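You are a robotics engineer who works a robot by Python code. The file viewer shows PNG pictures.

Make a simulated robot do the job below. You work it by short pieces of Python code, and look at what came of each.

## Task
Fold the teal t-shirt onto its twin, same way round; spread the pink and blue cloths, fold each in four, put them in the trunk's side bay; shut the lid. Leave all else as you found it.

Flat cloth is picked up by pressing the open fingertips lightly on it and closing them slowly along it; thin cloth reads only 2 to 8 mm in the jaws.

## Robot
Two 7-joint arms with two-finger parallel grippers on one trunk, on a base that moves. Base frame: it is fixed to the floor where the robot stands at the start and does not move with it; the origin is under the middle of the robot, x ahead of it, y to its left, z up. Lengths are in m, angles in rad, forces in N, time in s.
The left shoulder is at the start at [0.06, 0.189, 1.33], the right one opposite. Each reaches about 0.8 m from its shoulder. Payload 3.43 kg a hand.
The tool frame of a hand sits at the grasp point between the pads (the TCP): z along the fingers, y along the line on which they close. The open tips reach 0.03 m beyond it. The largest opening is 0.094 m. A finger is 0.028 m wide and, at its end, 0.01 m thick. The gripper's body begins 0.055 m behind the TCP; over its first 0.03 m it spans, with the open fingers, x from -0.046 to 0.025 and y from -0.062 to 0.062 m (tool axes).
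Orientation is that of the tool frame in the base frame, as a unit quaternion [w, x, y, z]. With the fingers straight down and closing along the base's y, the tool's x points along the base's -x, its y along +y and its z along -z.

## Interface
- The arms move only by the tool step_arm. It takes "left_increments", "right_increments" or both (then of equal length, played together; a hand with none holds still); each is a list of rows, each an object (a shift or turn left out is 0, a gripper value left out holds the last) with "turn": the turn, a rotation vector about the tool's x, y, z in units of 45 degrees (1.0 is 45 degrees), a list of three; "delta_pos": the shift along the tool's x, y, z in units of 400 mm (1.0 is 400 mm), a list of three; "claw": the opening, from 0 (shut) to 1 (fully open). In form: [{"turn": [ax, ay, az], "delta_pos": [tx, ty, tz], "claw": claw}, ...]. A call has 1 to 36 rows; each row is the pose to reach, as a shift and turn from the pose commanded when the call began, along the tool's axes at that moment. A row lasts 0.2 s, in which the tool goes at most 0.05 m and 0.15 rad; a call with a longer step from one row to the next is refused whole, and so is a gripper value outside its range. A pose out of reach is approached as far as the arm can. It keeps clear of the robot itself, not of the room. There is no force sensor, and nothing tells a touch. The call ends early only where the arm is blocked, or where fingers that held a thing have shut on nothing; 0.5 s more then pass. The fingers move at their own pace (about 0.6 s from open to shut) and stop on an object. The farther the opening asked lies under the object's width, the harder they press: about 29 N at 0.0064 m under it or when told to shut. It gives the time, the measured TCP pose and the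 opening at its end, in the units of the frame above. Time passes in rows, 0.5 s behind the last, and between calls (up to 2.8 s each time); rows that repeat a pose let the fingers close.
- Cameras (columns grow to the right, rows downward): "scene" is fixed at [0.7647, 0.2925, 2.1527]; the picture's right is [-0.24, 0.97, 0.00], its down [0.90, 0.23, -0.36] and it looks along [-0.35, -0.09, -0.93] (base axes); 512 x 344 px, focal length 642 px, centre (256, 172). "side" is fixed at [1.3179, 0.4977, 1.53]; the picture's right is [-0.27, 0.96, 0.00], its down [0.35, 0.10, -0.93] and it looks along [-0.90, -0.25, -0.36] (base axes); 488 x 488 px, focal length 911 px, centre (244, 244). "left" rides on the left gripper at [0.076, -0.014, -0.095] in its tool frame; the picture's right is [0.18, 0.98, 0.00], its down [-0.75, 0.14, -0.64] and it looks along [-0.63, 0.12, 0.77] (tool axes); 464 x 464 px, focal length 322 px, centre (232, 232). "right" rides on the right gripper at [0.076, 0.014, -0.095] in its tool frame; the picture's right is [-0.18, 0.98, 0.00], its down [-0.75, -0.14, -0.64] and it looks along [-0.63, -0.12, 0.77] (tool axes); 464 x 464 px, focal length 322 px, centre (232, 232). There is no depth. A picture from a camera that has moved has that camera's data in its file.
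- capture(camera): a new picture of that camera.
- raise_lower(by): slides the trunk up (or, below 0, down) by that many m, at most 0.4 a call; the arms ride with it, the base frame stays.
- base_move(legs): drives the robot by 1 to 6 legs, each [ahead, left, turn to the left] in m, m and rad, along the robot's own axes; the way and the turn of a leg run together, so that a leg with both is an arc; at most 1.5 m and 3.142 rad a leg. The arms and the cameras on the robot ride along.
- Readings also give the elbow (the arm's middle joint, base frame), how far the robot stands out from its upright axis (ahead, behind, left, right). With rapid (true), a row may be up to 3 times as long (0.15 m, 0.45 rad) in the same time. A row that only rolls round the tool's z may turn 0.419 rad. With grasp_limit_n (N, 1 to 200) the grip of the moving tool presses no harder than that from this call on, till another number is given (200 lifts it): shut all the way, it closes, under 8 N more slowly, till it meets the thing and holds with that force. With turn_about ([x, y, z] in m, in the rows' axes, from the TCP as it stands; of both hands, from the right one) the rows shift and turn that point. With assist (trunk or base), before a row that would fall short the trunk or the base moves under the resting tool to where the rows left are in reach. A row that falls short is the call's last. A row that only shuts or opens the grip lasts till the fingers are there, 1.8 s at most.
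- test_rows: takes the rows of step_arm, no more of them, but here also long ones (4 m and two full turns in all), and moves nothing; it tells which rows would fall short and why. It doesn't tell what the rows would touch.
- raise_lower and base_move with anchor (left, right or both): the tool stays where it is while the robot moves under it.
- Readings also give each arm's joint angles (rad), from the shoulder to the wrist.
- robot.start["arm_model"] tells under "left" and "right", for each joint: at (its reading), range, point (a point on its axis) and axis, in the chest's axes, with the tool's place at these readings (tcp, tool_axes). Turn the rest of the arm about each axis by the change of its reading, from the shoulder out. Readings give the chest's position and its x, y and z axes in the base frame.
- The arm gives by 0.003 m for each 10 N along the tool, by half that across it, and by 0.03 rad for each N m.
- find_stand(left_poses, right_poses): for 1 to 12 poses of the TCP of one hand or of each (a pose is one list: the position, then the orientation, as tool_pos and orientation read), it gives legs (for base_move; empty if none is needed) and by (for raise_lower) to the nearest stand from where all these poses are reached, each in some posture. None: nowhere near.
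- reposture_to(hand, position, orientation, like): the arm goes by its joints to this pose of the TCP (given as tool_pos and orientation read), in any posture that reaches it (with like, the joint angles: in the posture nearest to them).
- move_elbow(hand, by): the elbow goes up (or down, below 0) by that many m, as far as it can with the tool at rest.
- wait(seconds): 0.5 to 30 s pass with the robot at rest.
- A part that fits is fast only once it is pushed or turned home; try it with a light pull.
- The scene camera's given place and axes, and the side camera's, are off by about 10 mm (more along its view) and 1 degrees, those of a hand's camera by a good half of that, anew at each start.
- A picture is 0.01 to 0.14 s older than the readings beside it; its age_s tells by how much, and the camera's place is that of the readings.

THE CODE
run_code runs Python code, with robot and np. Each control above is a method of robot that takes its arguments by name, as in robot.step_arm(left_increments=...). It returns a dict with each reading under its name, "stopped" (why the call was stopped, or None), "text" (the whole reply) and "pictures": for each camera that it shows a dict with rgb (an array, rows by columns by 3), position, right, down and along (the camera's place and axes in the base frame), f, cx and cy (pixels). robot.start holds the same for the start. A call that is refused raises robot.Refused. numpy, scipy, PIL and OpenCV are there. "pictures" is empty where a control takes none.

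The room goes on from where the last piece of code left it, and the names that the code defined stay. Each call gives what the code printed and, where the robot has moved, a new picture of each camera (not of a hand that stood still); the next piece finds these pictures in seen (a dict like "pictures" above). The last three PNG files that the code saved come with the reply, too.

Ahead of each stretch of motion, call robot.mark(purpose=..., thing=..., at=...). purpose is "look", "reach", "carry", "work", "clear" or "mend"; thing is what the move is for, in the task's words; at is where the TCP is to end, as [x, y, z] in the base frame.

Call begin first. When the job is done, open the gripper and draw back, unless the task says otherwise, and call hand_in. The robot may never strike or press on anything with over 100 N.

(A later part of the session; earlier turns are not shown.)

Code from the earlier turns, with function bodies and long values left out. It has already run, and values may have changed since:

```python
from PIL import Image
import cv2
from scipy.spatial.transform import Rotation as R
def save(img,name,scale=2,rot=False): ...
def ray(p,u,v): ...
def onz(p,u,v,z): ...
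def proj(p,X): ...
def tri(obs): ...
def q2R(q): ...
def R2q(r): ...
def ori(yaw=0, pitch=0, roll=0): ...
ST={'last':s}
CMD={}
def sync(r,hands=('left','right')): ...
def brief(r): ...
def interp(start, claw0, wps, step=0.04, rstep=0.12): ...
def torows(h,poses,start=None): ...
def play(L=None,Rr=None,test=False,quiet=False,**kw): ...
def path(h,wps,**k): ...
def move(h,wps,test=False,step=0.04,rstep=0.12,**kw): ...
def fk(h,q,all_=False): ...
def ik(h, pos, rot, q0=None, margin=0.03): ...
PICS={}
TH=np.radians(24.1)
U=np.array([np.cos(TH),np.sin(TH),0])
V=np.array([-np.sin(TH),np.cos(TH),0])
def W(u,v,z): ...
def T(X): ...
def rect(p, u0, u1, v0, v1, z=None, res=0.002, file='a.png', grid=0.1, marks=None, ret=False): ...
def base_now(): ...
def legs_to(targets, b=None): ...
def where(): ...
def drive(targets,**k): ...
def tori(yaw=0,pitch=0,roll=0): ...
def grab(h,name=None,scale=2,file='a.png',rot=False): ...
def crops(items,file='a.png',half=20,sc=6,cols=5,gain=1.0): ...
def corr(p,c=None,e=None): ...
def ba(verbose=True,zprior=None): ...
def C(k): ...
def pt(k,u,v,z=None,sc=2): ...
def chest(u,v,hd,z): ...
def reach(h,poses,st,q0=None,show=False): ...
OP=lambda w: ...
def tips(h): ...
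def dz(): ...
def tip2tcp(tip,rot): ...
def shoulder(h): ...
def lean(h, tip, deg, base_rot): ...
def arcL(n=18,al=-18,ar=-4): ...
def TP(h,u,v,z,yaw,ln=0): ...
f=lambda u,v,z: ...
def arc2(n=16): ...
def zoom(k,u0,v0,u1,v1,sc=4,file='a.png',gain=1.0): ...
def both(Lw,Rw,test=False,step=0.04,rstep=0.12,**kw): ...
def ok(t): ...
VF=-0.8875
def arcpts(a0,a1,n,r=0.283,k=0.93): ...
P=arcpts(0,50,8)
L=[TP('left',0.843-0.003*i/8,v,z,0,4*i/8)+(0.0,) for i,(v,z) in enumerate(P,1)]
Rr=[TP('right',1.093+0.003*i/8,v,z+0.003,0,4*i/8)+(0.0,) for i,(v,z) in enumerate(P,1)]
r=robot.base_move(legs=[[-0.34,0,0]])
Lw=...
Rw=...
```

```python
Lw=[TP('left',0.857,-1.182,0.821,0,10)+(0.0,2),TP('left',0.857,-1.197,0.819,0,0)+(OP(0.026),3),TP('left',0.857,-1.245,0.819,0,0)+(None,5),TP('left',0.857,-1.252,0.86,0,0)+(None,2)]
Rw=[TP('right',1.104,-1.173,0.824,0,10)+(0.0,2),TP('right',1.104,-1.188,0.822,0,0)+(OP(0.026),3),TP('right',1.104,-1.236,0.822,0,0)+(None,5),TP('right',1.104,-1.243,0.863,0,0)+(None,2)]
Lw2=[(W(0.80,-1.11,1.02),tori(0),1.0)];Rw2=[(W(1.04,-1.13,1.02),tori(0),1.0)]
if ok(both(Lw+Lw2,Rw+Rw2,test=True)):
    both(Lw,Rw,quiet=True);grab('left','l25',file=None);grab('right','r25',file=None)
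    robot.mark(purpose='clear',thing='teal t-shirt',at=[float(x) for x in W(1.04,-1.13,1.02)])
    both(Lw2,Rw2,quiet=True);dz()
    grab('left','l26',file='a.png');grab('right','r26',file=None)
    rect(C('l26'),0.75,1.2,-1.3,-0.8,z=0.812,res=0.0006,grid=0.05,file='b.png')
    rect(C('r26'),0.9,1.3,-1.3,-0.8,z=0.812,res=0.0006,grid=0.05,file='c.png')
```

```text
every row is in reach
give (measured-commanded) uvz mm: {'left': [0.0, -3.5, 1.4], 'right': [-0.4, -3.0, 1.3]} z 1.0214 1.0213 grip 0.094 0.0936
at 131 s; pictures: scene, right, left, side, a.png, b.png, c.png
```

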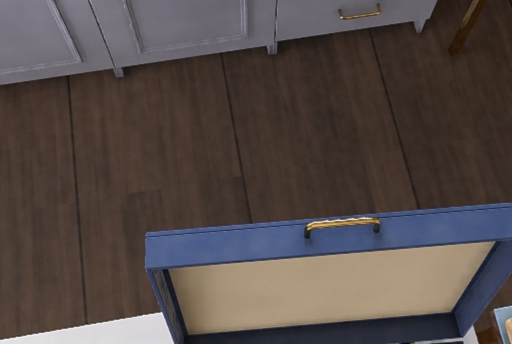

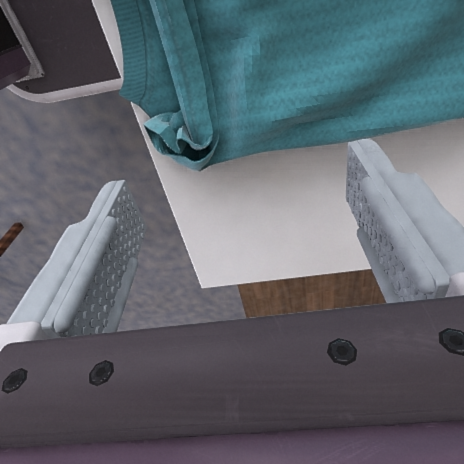

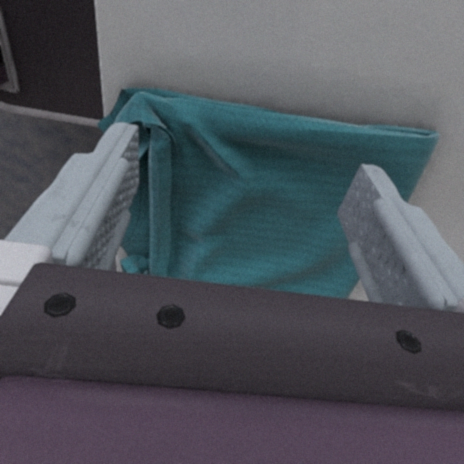

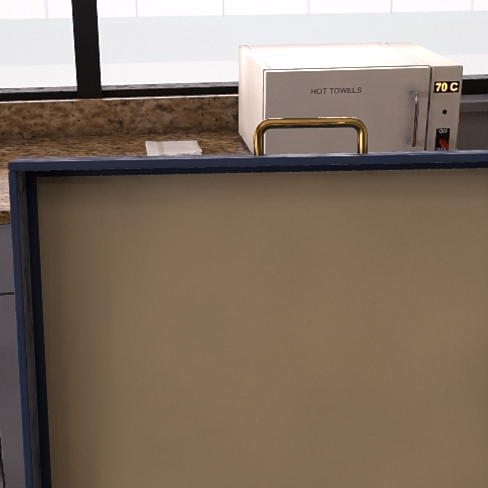

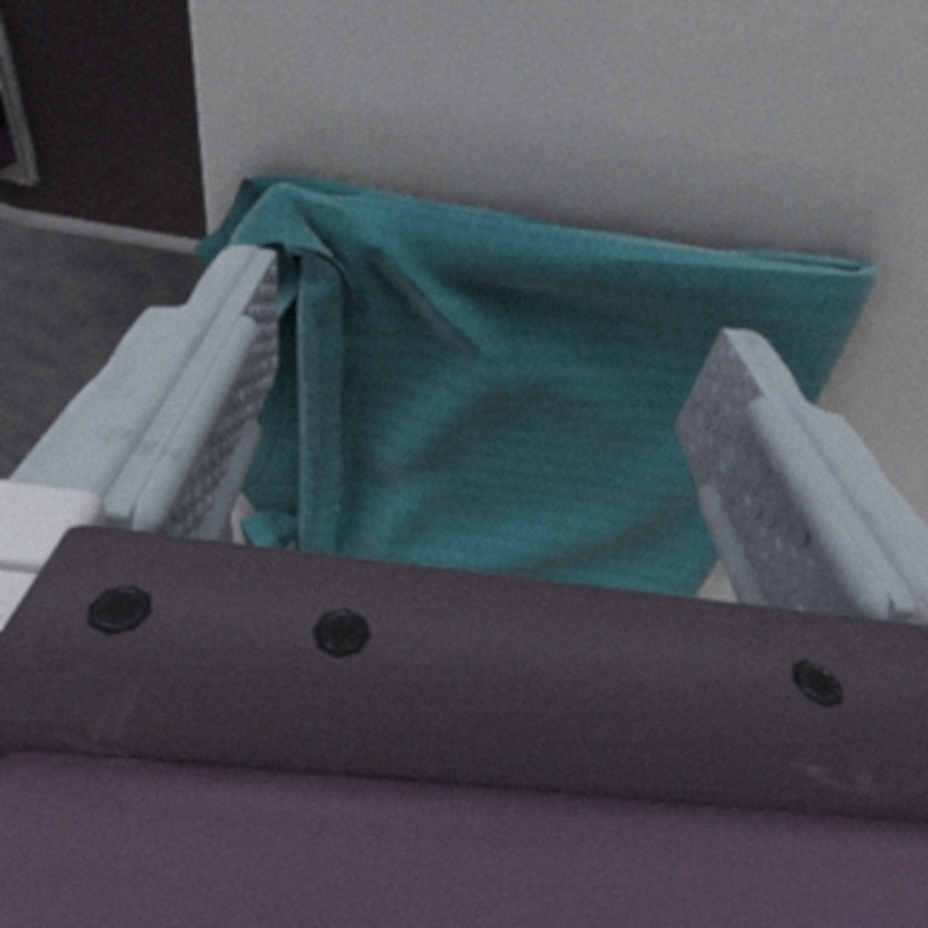

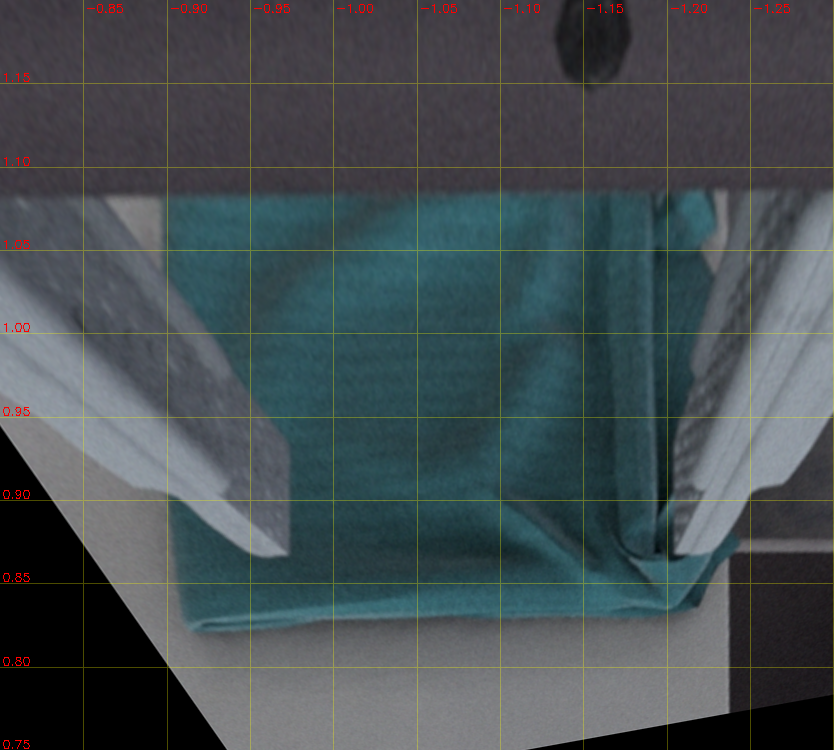

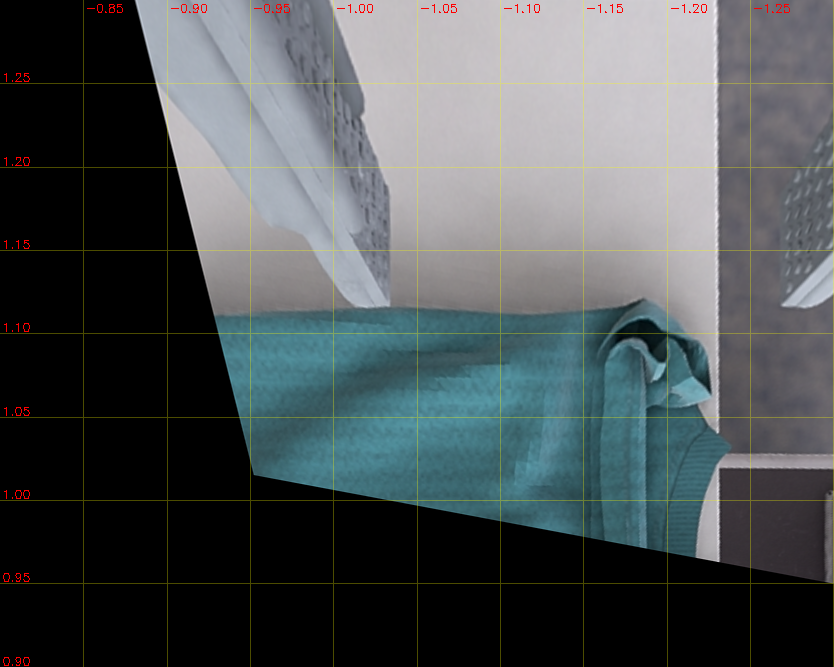

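```python
zoom('r26',100,0,300,200,5,'a.png',1.25)
save(np.clip(PICS['l25']['rgb']*1.4,0,255),'b.png',2);save(np.clip(PICS['r25']['rgb']*1.2,0,255),'c.png',2)
```

```text
at 131 s; pictures: a.png, b.png, c.png
```

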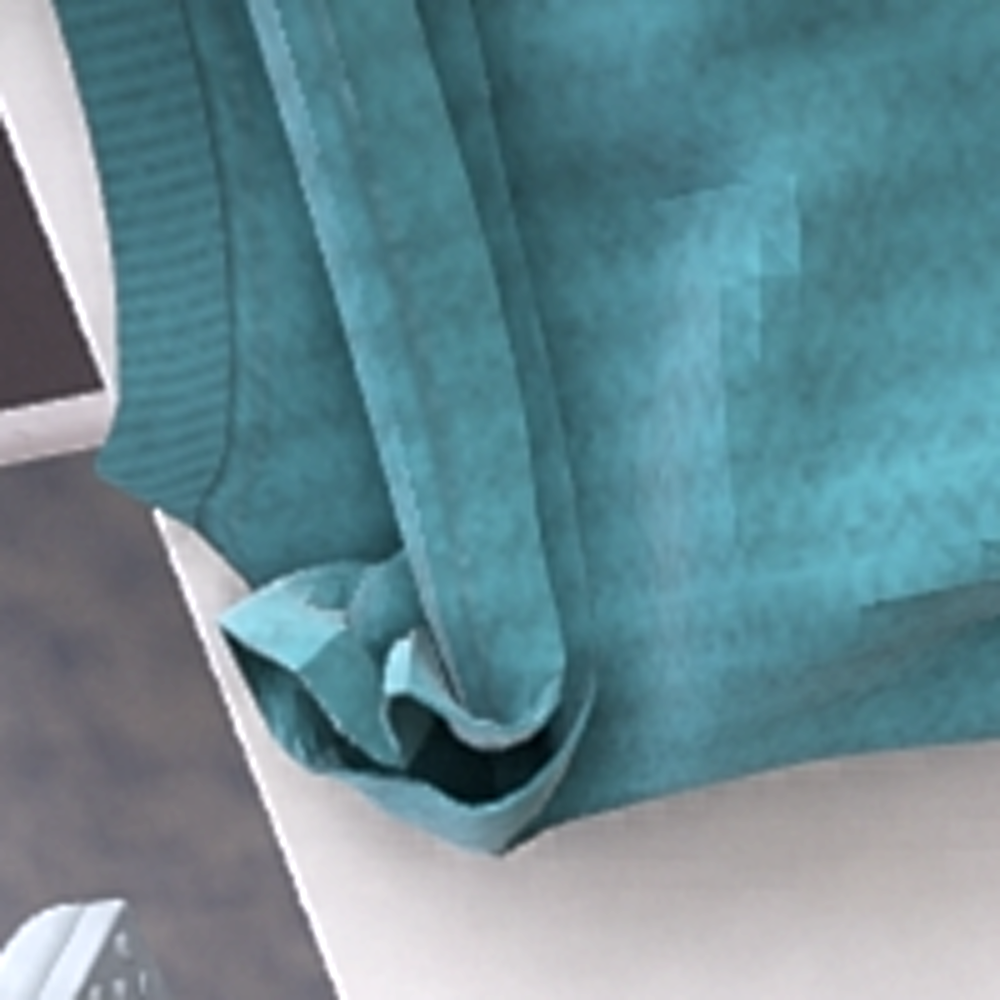

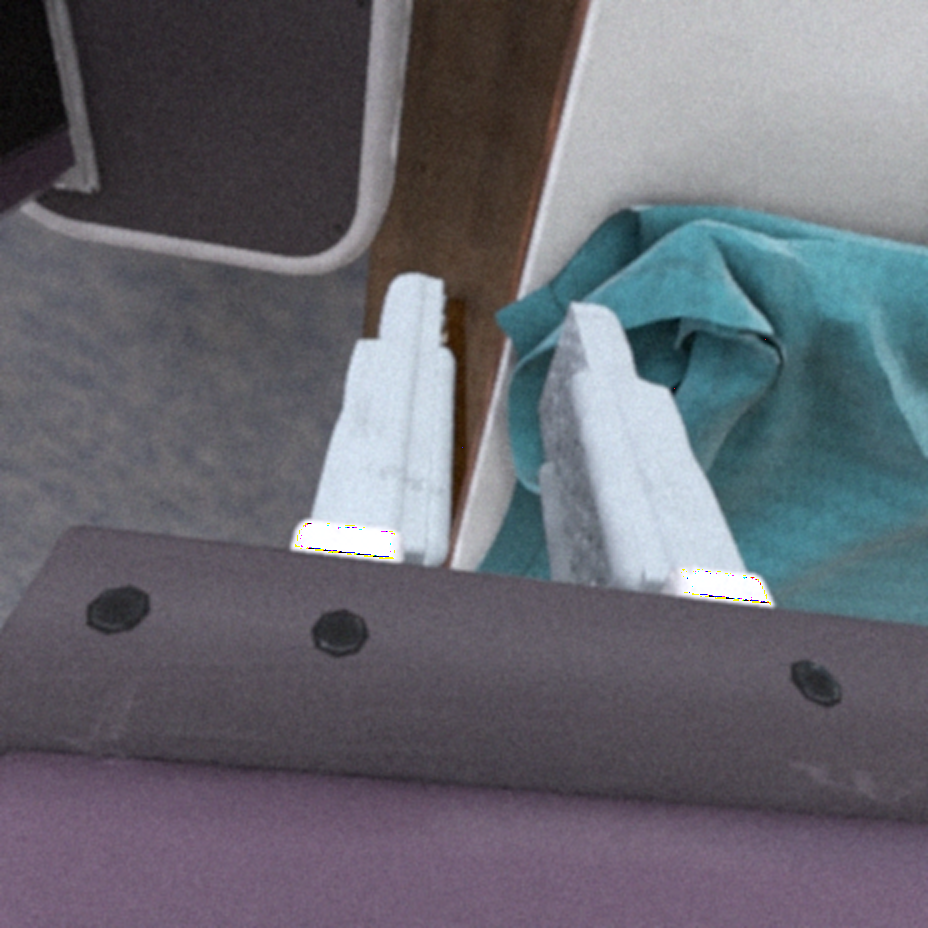

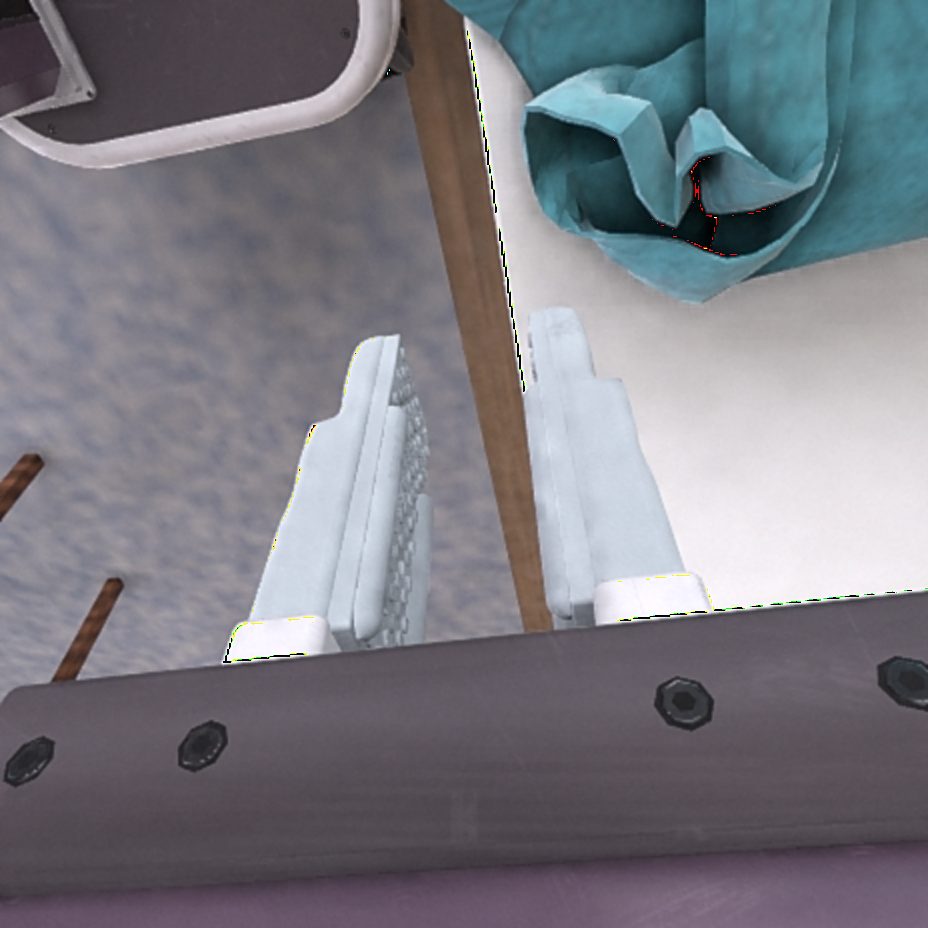

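```python
def tr(*o):
    X,e=tri([(C(k),a,b) for k,a,b in o]);return T(X).round(4),e
z26=lambda a,b:('r26',100+a/5,b/5)
print('cup tip',tr(('r25',263,53.5),z26(220,620)))
print('cup outer',tr(('r25',351,151),z26(497,853)))
print('lip end',tr(('r25',410,90),z26(560,690)))
print('inner peak',tr(('r25',351,55),z26(405,640)))
print('collar seam',tr(('r25',250,16),z26(200,525)))
```

```text
cup tip (array([ 1.0614, -1.2252,  0.8146]), array([0.0001, 0.0001]))
cup outer (array([ 1.1153, -1.1841,  0.8228]), array([0.0006, 0.0006]))
lip end (array([ 1.0824, -1.1623,  0.8319]), array([0.0027, 0.0027]))
inner peak (array([ 1.0661, -1.1882,  0.8294]), array([0.0001, 0.0001]))
collar seam (array([ 1.0478, -1.2284,  0.7979]), array([0.0005, 0.0005]))
at 131 s; pictures: none, as the robot has not moved
```

```python
def save(img,name,scale=2,rot=False,gain=1.0):
    im=np.clip(np.asarray(img,float)*gain,0,255).astype(np.uint8)
    if rot: im=im[::-1,::-1]
    Image.fromarray(cv2.resize(np.ascontiguousarray(im),None,fx=scale,fy=scale,interpolation=cv2.INTER_CUBIC)).save(name)
sync(ST['last'])
robot.mark(purpose='work',thing='teal t-shirt: smooth the hem flat',at=[float(x) for x in W(1.062,-1.235,0.848)])
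Lw=[TP('left',0.882,-1.125,0.85,0)+(0.0,),TP('left',0.882,-1.145,0.819,0)+(0.0,3),TP('left',0.878,-1.19,0.817,0)+(0.0,4),TP('left',0.874,-1.238,0.812,0)+(0.0,4),TP('left',0.872,-1.245,0.86,0)+(0.0,2),TP('left',0.865,-1.16,0.89,0)+(OP(0.03),)]
Rw=[TP('right',1.062,-1.12,0.853,0)+(0.0,),TP('right',1.062,-1.14,0.823,0)+(0.0,3),TP('right',1.066,-1.185,0.821,0)+(0.0,4),TP('right',1.07,-1.233,0.816,0)+(0.0,4),TP('right',1.073,-1.24,0.863,0)+(0.0,2),TP('right',1.085,-1.14,0.89,0)+(OP(0.03),)]
if ok(both(Lw,Rw,test=True)):
    both(Lw,Rw,quiet=True);dz()
    grab('left','l27',file=None);grab('right','r27',file=None)
    save(PICS['l27']['rgb'],'a.png',gain=1.3);save(PICS['r27']['rgb'],'b.png',gain=1.1)
```

```text
every row is in reach
give (measured-commanded) uvz mm: {'left': [0.1, 0.9, 1.0], 'right': [0.2, 0.9, -0.2]} z 0.921 0.9198 grip 0.0296 0.03
at 136 s; pictures: scene, right, left, side, a.png, b.png
```

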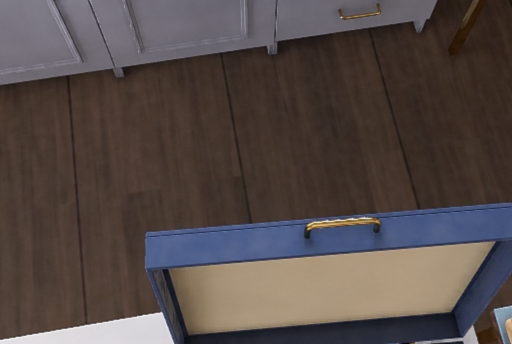

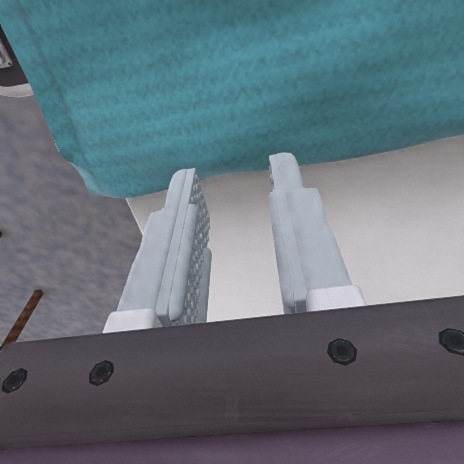

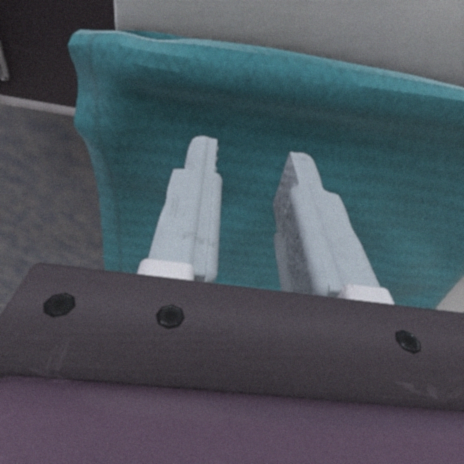

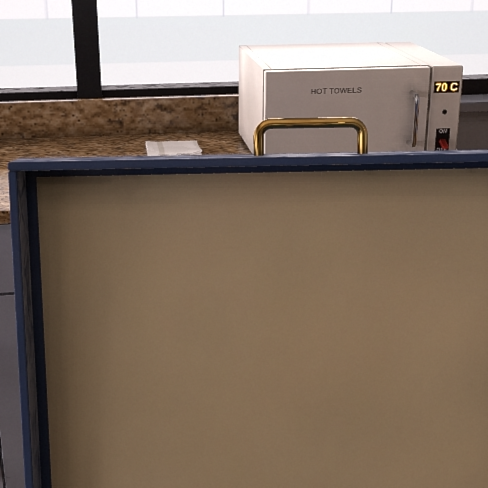

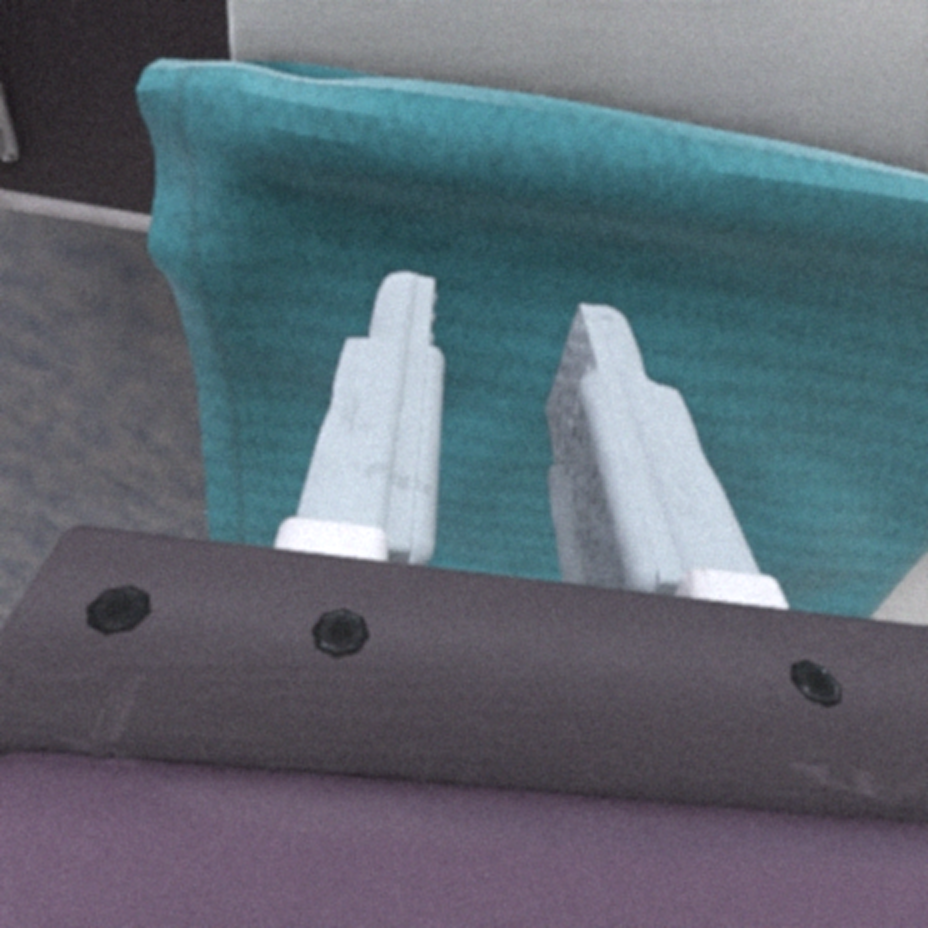

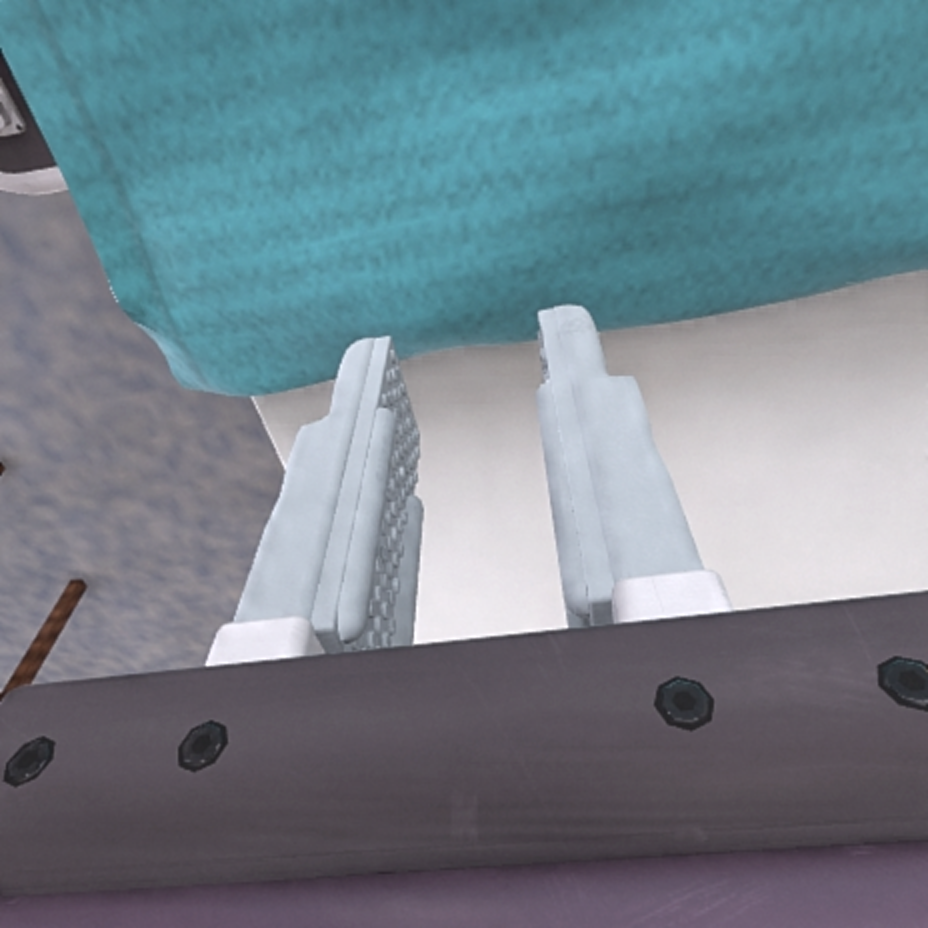

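```python
print('fold end now',pt('l27',928,550,0.808),pt('l27',875,615,0.808),' before',pt('l26',722,560,0.808),pt('l26',697,595,0.808),pt('l26',877,266,0.808))
print('hem',[pt('l27',a,b,0.81) for a,b in[(138,85),(150,250),(207,535)]],[pt('r27',a,b,0.81) for a,b in[(0,60),(110,290),(180,385)]])
print('edge',pt('l27',230,30,0.797),pt('r27',270,440,0.801))
rect(C('l27'),0.78,1.1,-1.3,-0.88,z=0.808,res=0.0005,grid=0.05,file='b.png')
zoom('l27',50,0,250,120,5,'a.png',1.6)
```

```text
fold end now [ 0.983 -0.92   0.808] [ 1.035 -0.915  0.808]  before [ 1.043 -0.892  0.808] [ 1.083 -0.893  0.808] [ 0.823 -0.91   0.808]
hem [array([ 0.846, -1.264,  0.81 ]), array([ 0.896, -1.267,  0.81 ]), array([ 1.034, -1.26 ,  0.81 ])] [array([ 1.012, -1.256,  0.81 ]), array([ 1.078, -1.261,  0.81 ]), array([ 1.117, -1.255,  0.81 ])]
edge [ 0.831 -1.242  0.797] [ 1.154 -1.236  0.801]
at 136 s; pictures: b.png, a.png
```

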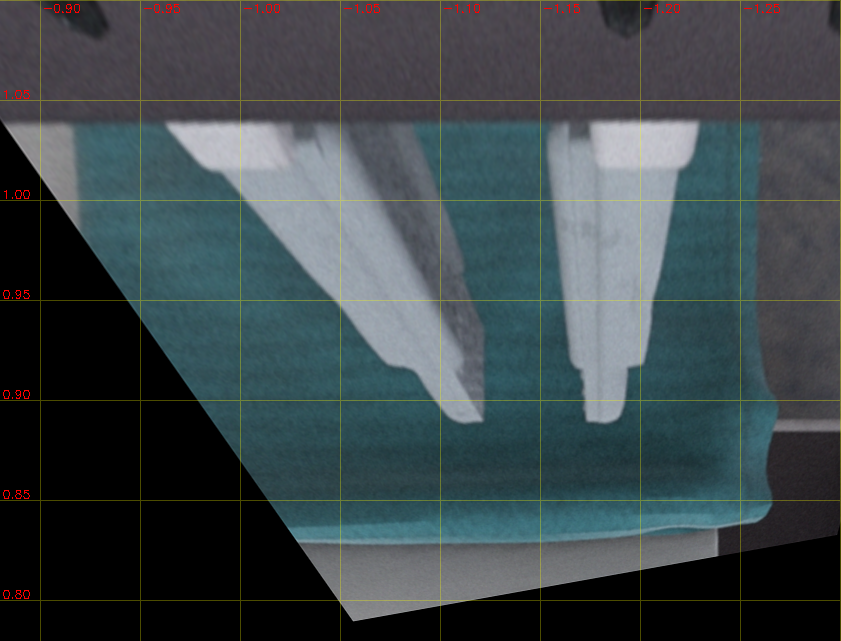

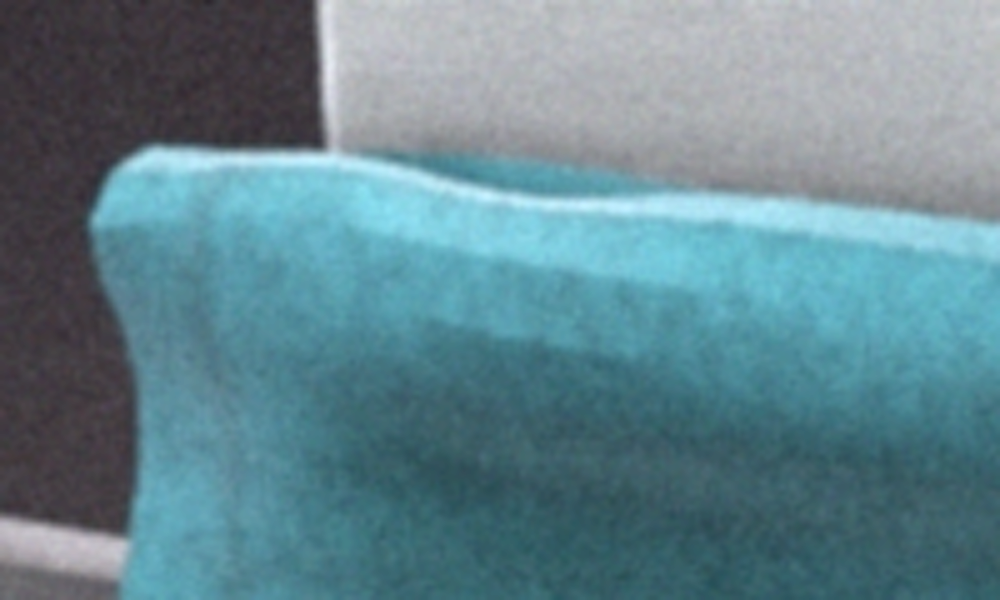

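```python
def HP(u,v,z,pitch,yaw=0):
    # fingers pitched from straight down toward +v, jaws closing in the v-z plane; (u,v,z) is the fingertip
    rot=R.from_rotvec(U*np.radians(pitch))*tori(yaw);return tip2tcp(W(u,v,z),rot),rot
print(T(HP(0,0,0,90)[1].apply([0,0,1])).round(2),T(HP(0,0,0,90)[1].apply([1,0,0])).round(2))
for bv,zz in[(-1.70,1.21),(-1.73,1.21),(-1.73,1.1),(-1.76,1.1)]:
    print(bv,zz)
    for h,u in(('left',0.865),('right',1.07)):
        seq=[HP(u,-1.2,0.88,0),HP(u,-1.26,0.87,45),HP(u,-1.31,0.81,80),HP(u,-1.31,0.79,100),HP(u,-1.245,0.805,100),HP(u,-1.245,0.805,110)]
        w,qs=reach(h,seq,(0.965,bv,90,zz),q0=ST['last'][h+'_joint angles'])
        print(' ',h,round(w,4),[ (q.round(2).tolist(),fk(h,q,True)[2][[3,5]].round(2).tolist()) for q in qs[3:5]])
```

```text
[0. 1. 0.] [-1. -0.  0.]
-1.7 1.21
  left 0.0 [([-0.73, 1.76, 1.05, 0.61, 0.78, -1.95, -1.37], [[0.19, 0.07, -0.19], [0.16, 0.1, -0.46]]), ([-0.49, 1.68, 1.0, 0.64, 0.51, -1.9, -1.48], [[0.23, 0.09, -0.17], [0.22, 0.1, -0.45]])]
  right 0.0 [([-0.71, 1.78, 0.99, 0.68, 0.77, -1.98, 1.79], [[0.2, -0.07, -0.19], [0.16, -0.1, -0.46]]), ([-0.48, 1.69, 0.94, 0.71, 0.5, -1.92, 1.67], [[0.24, -0.1, -0.17], [0.22, -0.1, -0.45]])]
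-1.73 1.21
  left 0.0 [([-0.6, 1.76, 1.0, 0.6, 0.63, -1.93, -1.44], [[0.21, 0.08, -0.19], [0.19, 0.1, -0.46]]), ([-0.43, 1.69, 0.94, 0.61, 0.44, -1.84, -1.53], [[0.25, 0.1, -0.17], [0.25, 0.1, -0.45]])]
  right 0.0 [([-0.58, 1.79, 0.88, 0.75, 0.63, -1.98, 1.74], [[0.22, -0.08, -0.19], [0.19, -0.1, -0.46]]), ([-0.41, 1.72, 0.81, 0.76, 0.43, -1.89, 1.64], [[0.26, -0.1, -0.17], [0.25, -0.1, -0.45]])]
-1.73 1.1
  left 0.0001 [([-0.6, 1.11, 1.46, 0.86, 0.65, -1.98, -1.4], [[0.22, 0.08, -0.08], [0.19, 0.1, -0.35]]), ([-0.43, 1.05, 1.37, 0.86, 0.44, -1.87, -1.51], [[0.26, 0.1, -0.06], [0.25, 0.1, -0.34]])]
  right 0.0001 [([-0.58, 1.1, 1.48, 0.84, 0.63, -1.98, 1.74], [[0.22, -0.08, -0.08], [0.19, -0.1, -0.35]]), ([-0.41, 1.05, 1.39, 0.84, 0.43, -1.87, 1.63], [[0.26, -0.1, -0.06], [0.25, -0.1, -0.34]])]
-1.76 1.1
  left 0.0001 [([-0.5, 1.16, 1.29, 0.96, 0.55, -1.98, -1.43], [[0.25, 0.08, -0.08], [0.22, 0.1, -0.35]]), ([-0.37, 1.12, 1.19, 0.94, 0.38, -1.85, -1.53], [[0.28, 0.1, -0.06], [0.28, 0.1, -0.34]])]
  right 0.0001 [([-0.49, 1.15, 1.31, 0.94, 0.53, -1.98, 1.7], [[0.25, -0.09, -0.08], [0.22, -0.1, -0.35]]), ([-0.36, 1.11, 1.21, 0.93, 0.37, -1.85, 1.61], [[0.28, -0.11, -0.06], [0.28, -0.11, -0.34]])]
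at 136 s; pictures: none, as the robot has not moved
```

```python
robot.mark(purpose='work',thing='teal t-shirt: draw the folded packet over the table edge',at=[float(x) for x in W(1.085,-1.205,0.84)])
both([TP('left',0.862,-1.175,0.835,0)+(0.0,),TP('left',0.862,-1.178,0.8045,0)+(0.0,3)],[TP('right',1.085,-1.165,0.838,0)+(0.0,),TP('right',1.085,-1.168,0.8085,0)+(0.0,3)],quiet=True);dz()
both([TP('left',0.862,-1.206,0.8045,0)+(0.0,4)],[TP('right',1.085,-1.205,0.8085,0)+(0.0,4)],quiet=True);dz()
grab('left','l28',file=None);grab('right','r28',file=None)
robot.mark(purpose='reach',thing='teal t-shirt, overhanging end of the packet',at=[float(x) for x in W(1.07,-1.275,0.805)])
both([TP('left',0.862,-1.206,0.85,0)+(0.0,2),HP(0.862,-1.13,0.95,20)+(OP(0.07),)],[TP('right',1.085,-1.205,0.853,0)+(0.0,2),HP(1.075,-1.13,0.95,20)+(OP(0.07),)],quiet=True);dz()
grab('left','l29',file='a.png');grab('right','r29',file='b.png');
```

```text
give (measured-commanded) uvz mm: {'left': [0.5, 0.7, 1.4], 'right': [-0.4, 1.1, 1.6]} z 0.8359 0.8401 grip 0.0 0.0
give (measured-commanded) uvz mm: {'left': [0.1, 0.8, 1.5], 'right': [0.3, 2.6, 1.8]} z 0.836 0.8403 grip 0.0 0.0
give (measured-commanded) uvz mm: {'left': [-0.1, 0.1, 0.9], 'right': [0.4, 0.6, -0.8]} z 0.9791 0.9774 grip 0.0704 0.0704
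at 141 s; pictures: scene, right, left, side, a.png, b.png
```

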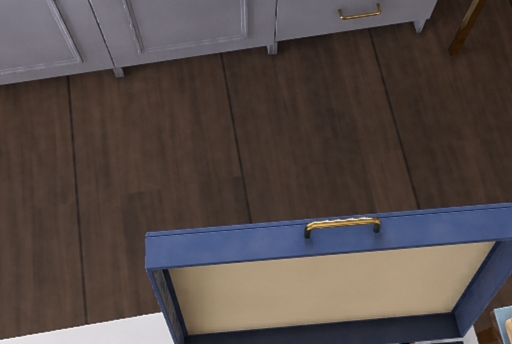

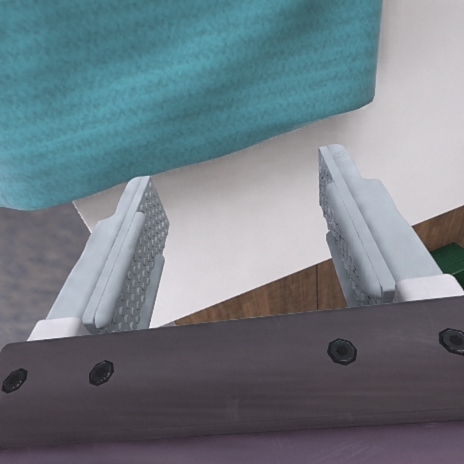

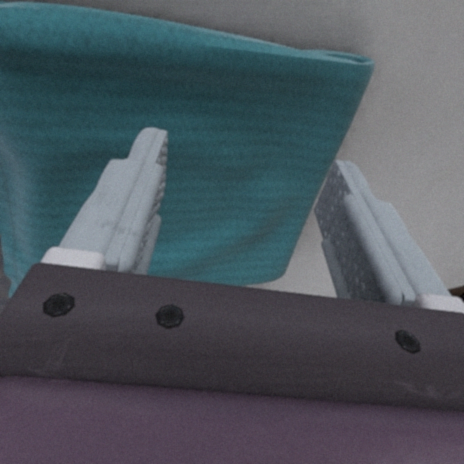

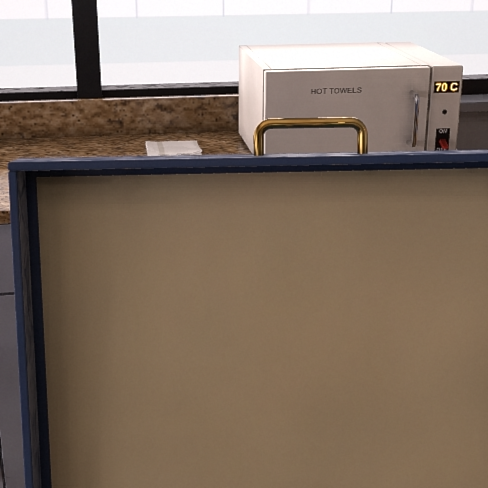

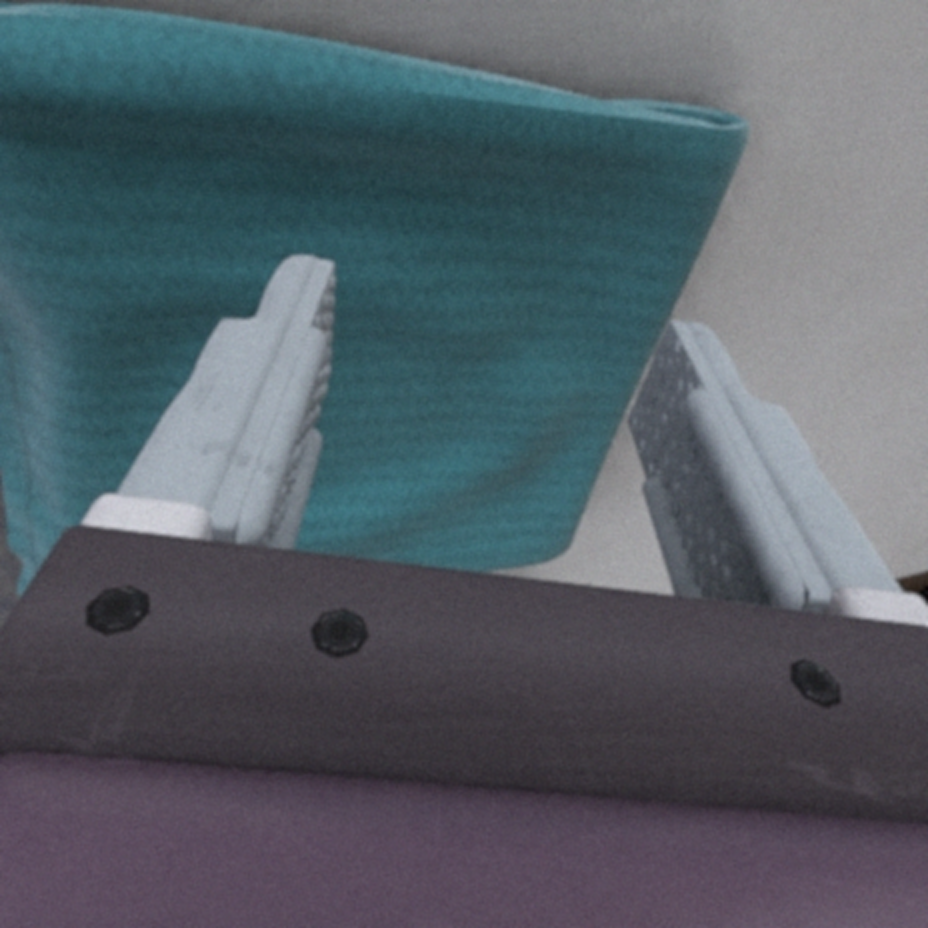

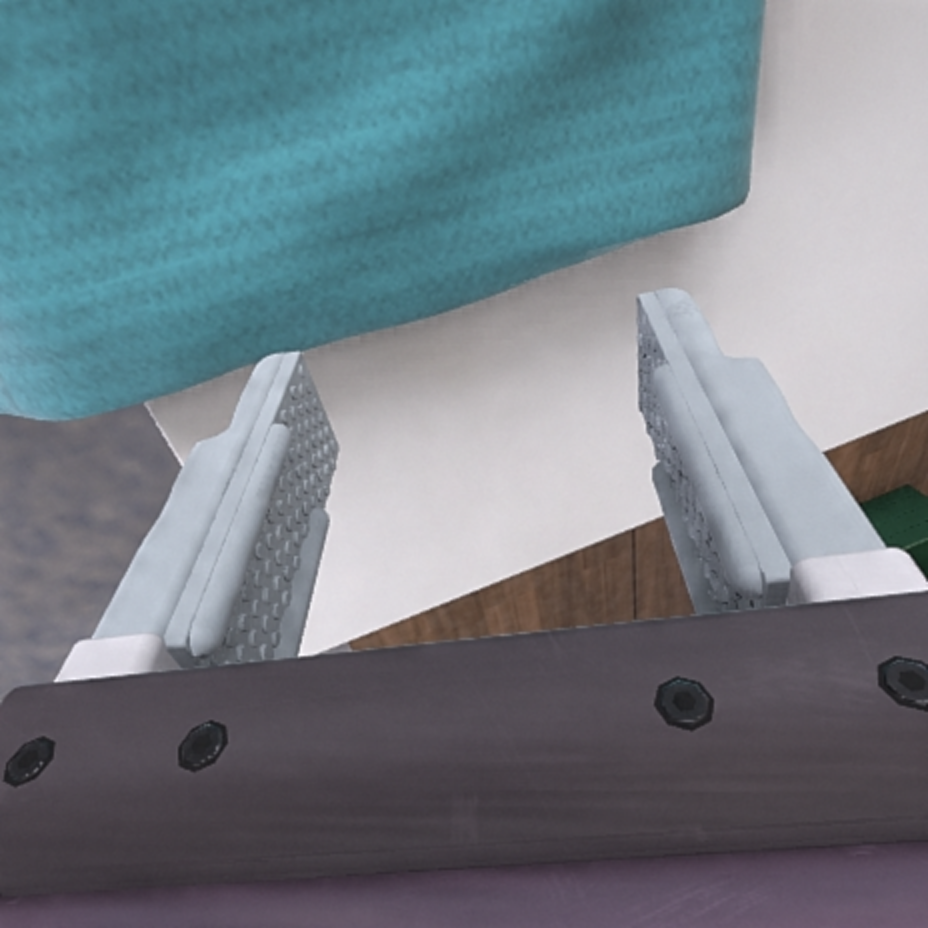

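```python
drive([(0.965,-1.745,90)])
r=robot.raise_lower(by=-0.08);sync(r);where()
def HP(u,v,z,pitch,toe=0):
    rot=R.from_rotvec(U*np.radians(pitch))*R.from_rotvec(V*np.radians(toe))*tori(0);return tip2tcp(W(u,v,z),rot),rot
print(T(HP(0,0,0,90,-10)[1].apply([0,0,1])).round(2))
for toe in(0,8,14):
    print(toe);both([HP(0.862,-1.32,0.84,65,-toe)+(1.0,),HP(0.862,-1.32,0.795,100,-toe)+(1.0,),HP(0.865,-1.25,0.805,100,-toe)+(1.0,)],[HP(1.075,-1.32,0.84,65,toe)+(1.0,),HP(1.075,-1.32,0.795,100,toe)+(1.0,),HP(1.072,-1.25,0.805,100,toe)+(1.0,)],test=True)
```

```text
[[-0.203 -0.011  0.011]]
None
base u,v,hd [ 0.972 -1.739] 90.1 chest z 1.2209
  left uvz [ 0.8687 -1.3407  0.9797] grip 0.0704
  right uvz [ 1.082  -1.3396  0.9783] grip 0.0704
base u,v,hd [ 0.972 -1.739] 90.1 chest z 1.1432
  left uvz [ 0.869  -1.3393  0.8995] grip 0.0704
  right uvz [ 1.0824 -1.338   0.8986] grip 0.0704
[0.17 0.98 0.  ]
0
left hand would fall short: row 6, 7, 8, 9, 10, 11, 12, 13, 14, 15 (row 6: joint 3, 6 at its end (1 is at the shoulder); short by 0.004 m and 0.07 rad; another posture of the arm reaches the last pose; with assist the robot looks for a place from which the rows are in reach)
8
left hand would fall short: row 5, 6, 7, 8, 9, 10, 11, 12, 13, 14, 15 (row 5: joint 3, 5 at its end (1 is at the shoulder); short by 0.007 m and 0.105 rad; another posture of the arm reaches the last pose; with assist the robot looks for a place from which the rows are in reach)
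14
left hand would fall short: row 3, 4, 5, 6, 7, 8, 9, 10, 11, 12, 13, 14, 15 (row 3: joint 2, 3, 5 at its end (1 is at the shoulder); short by 0.003 m and 0.035 rad; another posture of the arm reaches the last pose; with assist the robot looks for a place from which the rows are in reach)
at 144 s; pictures: scene, right, left, side
```

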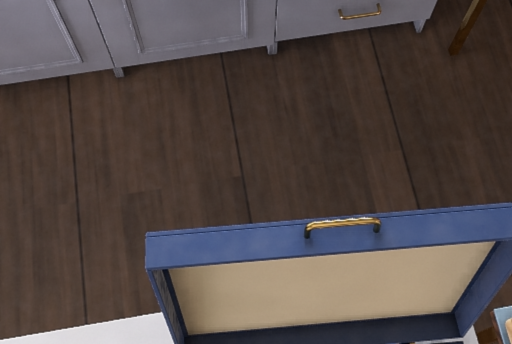

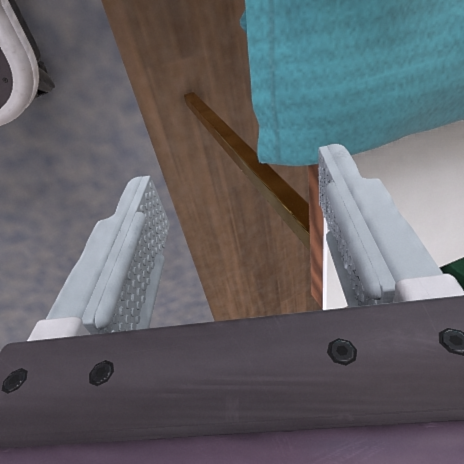

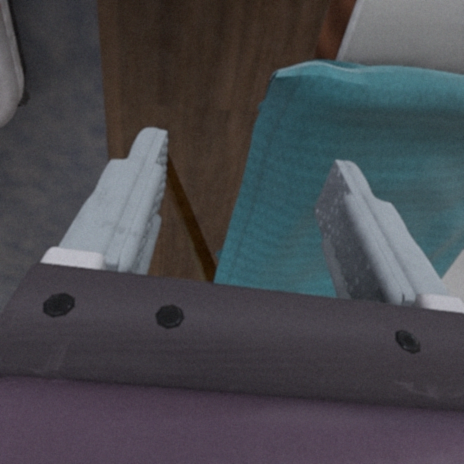

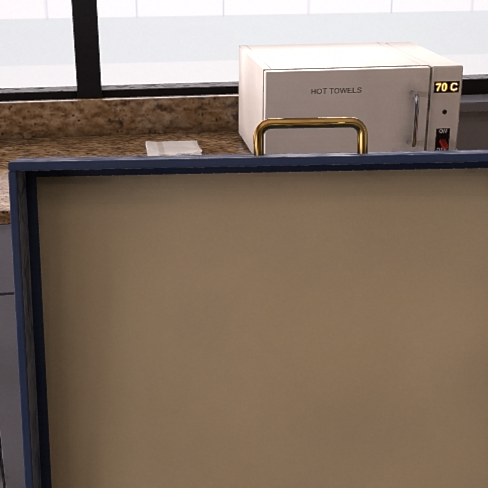

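```python
brief(ST['last']);grab('left','l30',file=None);grab('right','r30',file=None)
def st_now():
    b=base_now();t=T([b[0],b[1],0]);return (t[0],t[1],np.degrees(b[2]-TH),ST['last']['chest position'][2])
def simpath(h,wps,show=True):
    P=path(h,wps);w,qs=reach(h,[(p,r) for p,r,c in P],st_now(),q0=ST['last'][h+'_joint angles'])
    if show:
        for q in qs: print(q.round(2))
    return w,qs
simpath('left',[HP(0.862,-1.32,0.84,65,0),HP(0.862,-1.32,0.795,100,0)]);
```

```text
t 144.4 stopped None base [1.5976, -1.1906, 1.993] chest z 1.1432
  left [1.3401, -0.8677, 0.8995] [-0.036, -0.208, 0.962, 0.172] grip 0.0704 q [-0.318, -0.206, 1.461, 1.398, -0.625, 0.187, -0.649] cmd [ 1.3401 -0.8677  0.8995]
  right [1.5344, -0.7794, 0.8986] [-0.036, -0.212, 0.962, 0.17] grip 0.0704 q [-0.264, 0.45, 0.464, 2.103, 0.387, -0.234, 1.431] cmd [ 1.5344 -0.7794  0.8986]
[-0.33 -0.28  1.57  1.42 -1.65  0.14  0.38]
[-0.35 -0.28  1.61  1.47 -2.39  0.28  1.14]
[-0.38 -0.24  1.63  1.51 -2.61  0.47  1.38]
[-0.4  -0.14  1.63  1.53 -2.68  0.69  1.5 ]
[-0.43 -0.02  1.63  1.53 -2.71  0.9   1.57]
[-0.45  0.01  1.63  1.48 -2.67  0.93  1.55]
[-0.46  0.03  1.63  1.43 -2.64  0.93  1.53]
[-0.47  0.09  1.63  1.35 -2.62  0.93  1.51]
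[-0.47  0.15  1.63  1.26 -2.6   0.93  1.5 ]
[-0.47  0.24  1.63  1.15 -2.59  0.93  1.48]
[-0.46  0.36  1.63  0.99 -2.58  0.93  1.46]
[-0.44  0.76  1.63  0.49 -2.59  0.93  1.42]
[-0.39  1.09  1.63  0.06 -2.68  0.93  1.4 ]
at 144 s; pictures: none, as the robot has not moved
```

```python
def IP(h,u,v,z,pitch,off=-90):
    tip=W(u,v,z);d=T(tip-shoulder(h));a=np.degrees(np.arctan2(d[1],d[0]))
    rot=lean(h,tip,pitch,tori(a+off));return tip2tcp(tip,rot),rot
Lw=[IP('left',0.865,-1.325,0.865,22)+(OP(0.08),2),IP('left',0.86,-1.32,0.84,55)+(1.0,),IP('left',0.852,-1.32,0.80,98)+(1.0,)]
Rw=[IP('right',1.08,-1.325,0.865,25)+(OP(0.08),2),IP('right',1.083,-1.32,0.84,55)+(1.0,),IP('right',1.088,-1.32,0.80,98)+(1.0,)]
if ok(both(Lw+[IP('left',0.868,-1.25,0.805,100)],Rw+[IP('right',1.072,-1.25,0.805,100)],test=True)):
    both(Lw,Rw);dz()
    grab('left','l31',file='a.png');grab('right','r31',file='b.png')
```

```text
every row is in reach
t 148.9 stopped None base [1.5976, -1.1906, 1.993] chest z 1.137
  left [1.3231, -0.8857, 0.7952] [-0.087, -0.074, 0.652, 0.75] grip 0.094 q [-0.204, 1.201, 1.506, 0.731, 0.01, -2.009, -1.569] cmd [ 1.3234 -0.886   0.7958]
  right [1.5486, -0.7848, 0.7951] [-0.229, -0.198, 0.625, 0.72] grip 0.094 q [-0.182, 1.201, 1.518, 0.716, -0.012, -2.007, 1.569] cmd [ 1.5492 -0.785   0.7958]
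give (measured-commanded) uvz mm: {'left': [-0.2, 0.4, -0.6], 'right': [-0.5, 0.4, -0.7]} z 0.7952 0.7951 grip 0.094 0.094
at 149 s; pictures: scene, right, left, side, a.png, b.png
```

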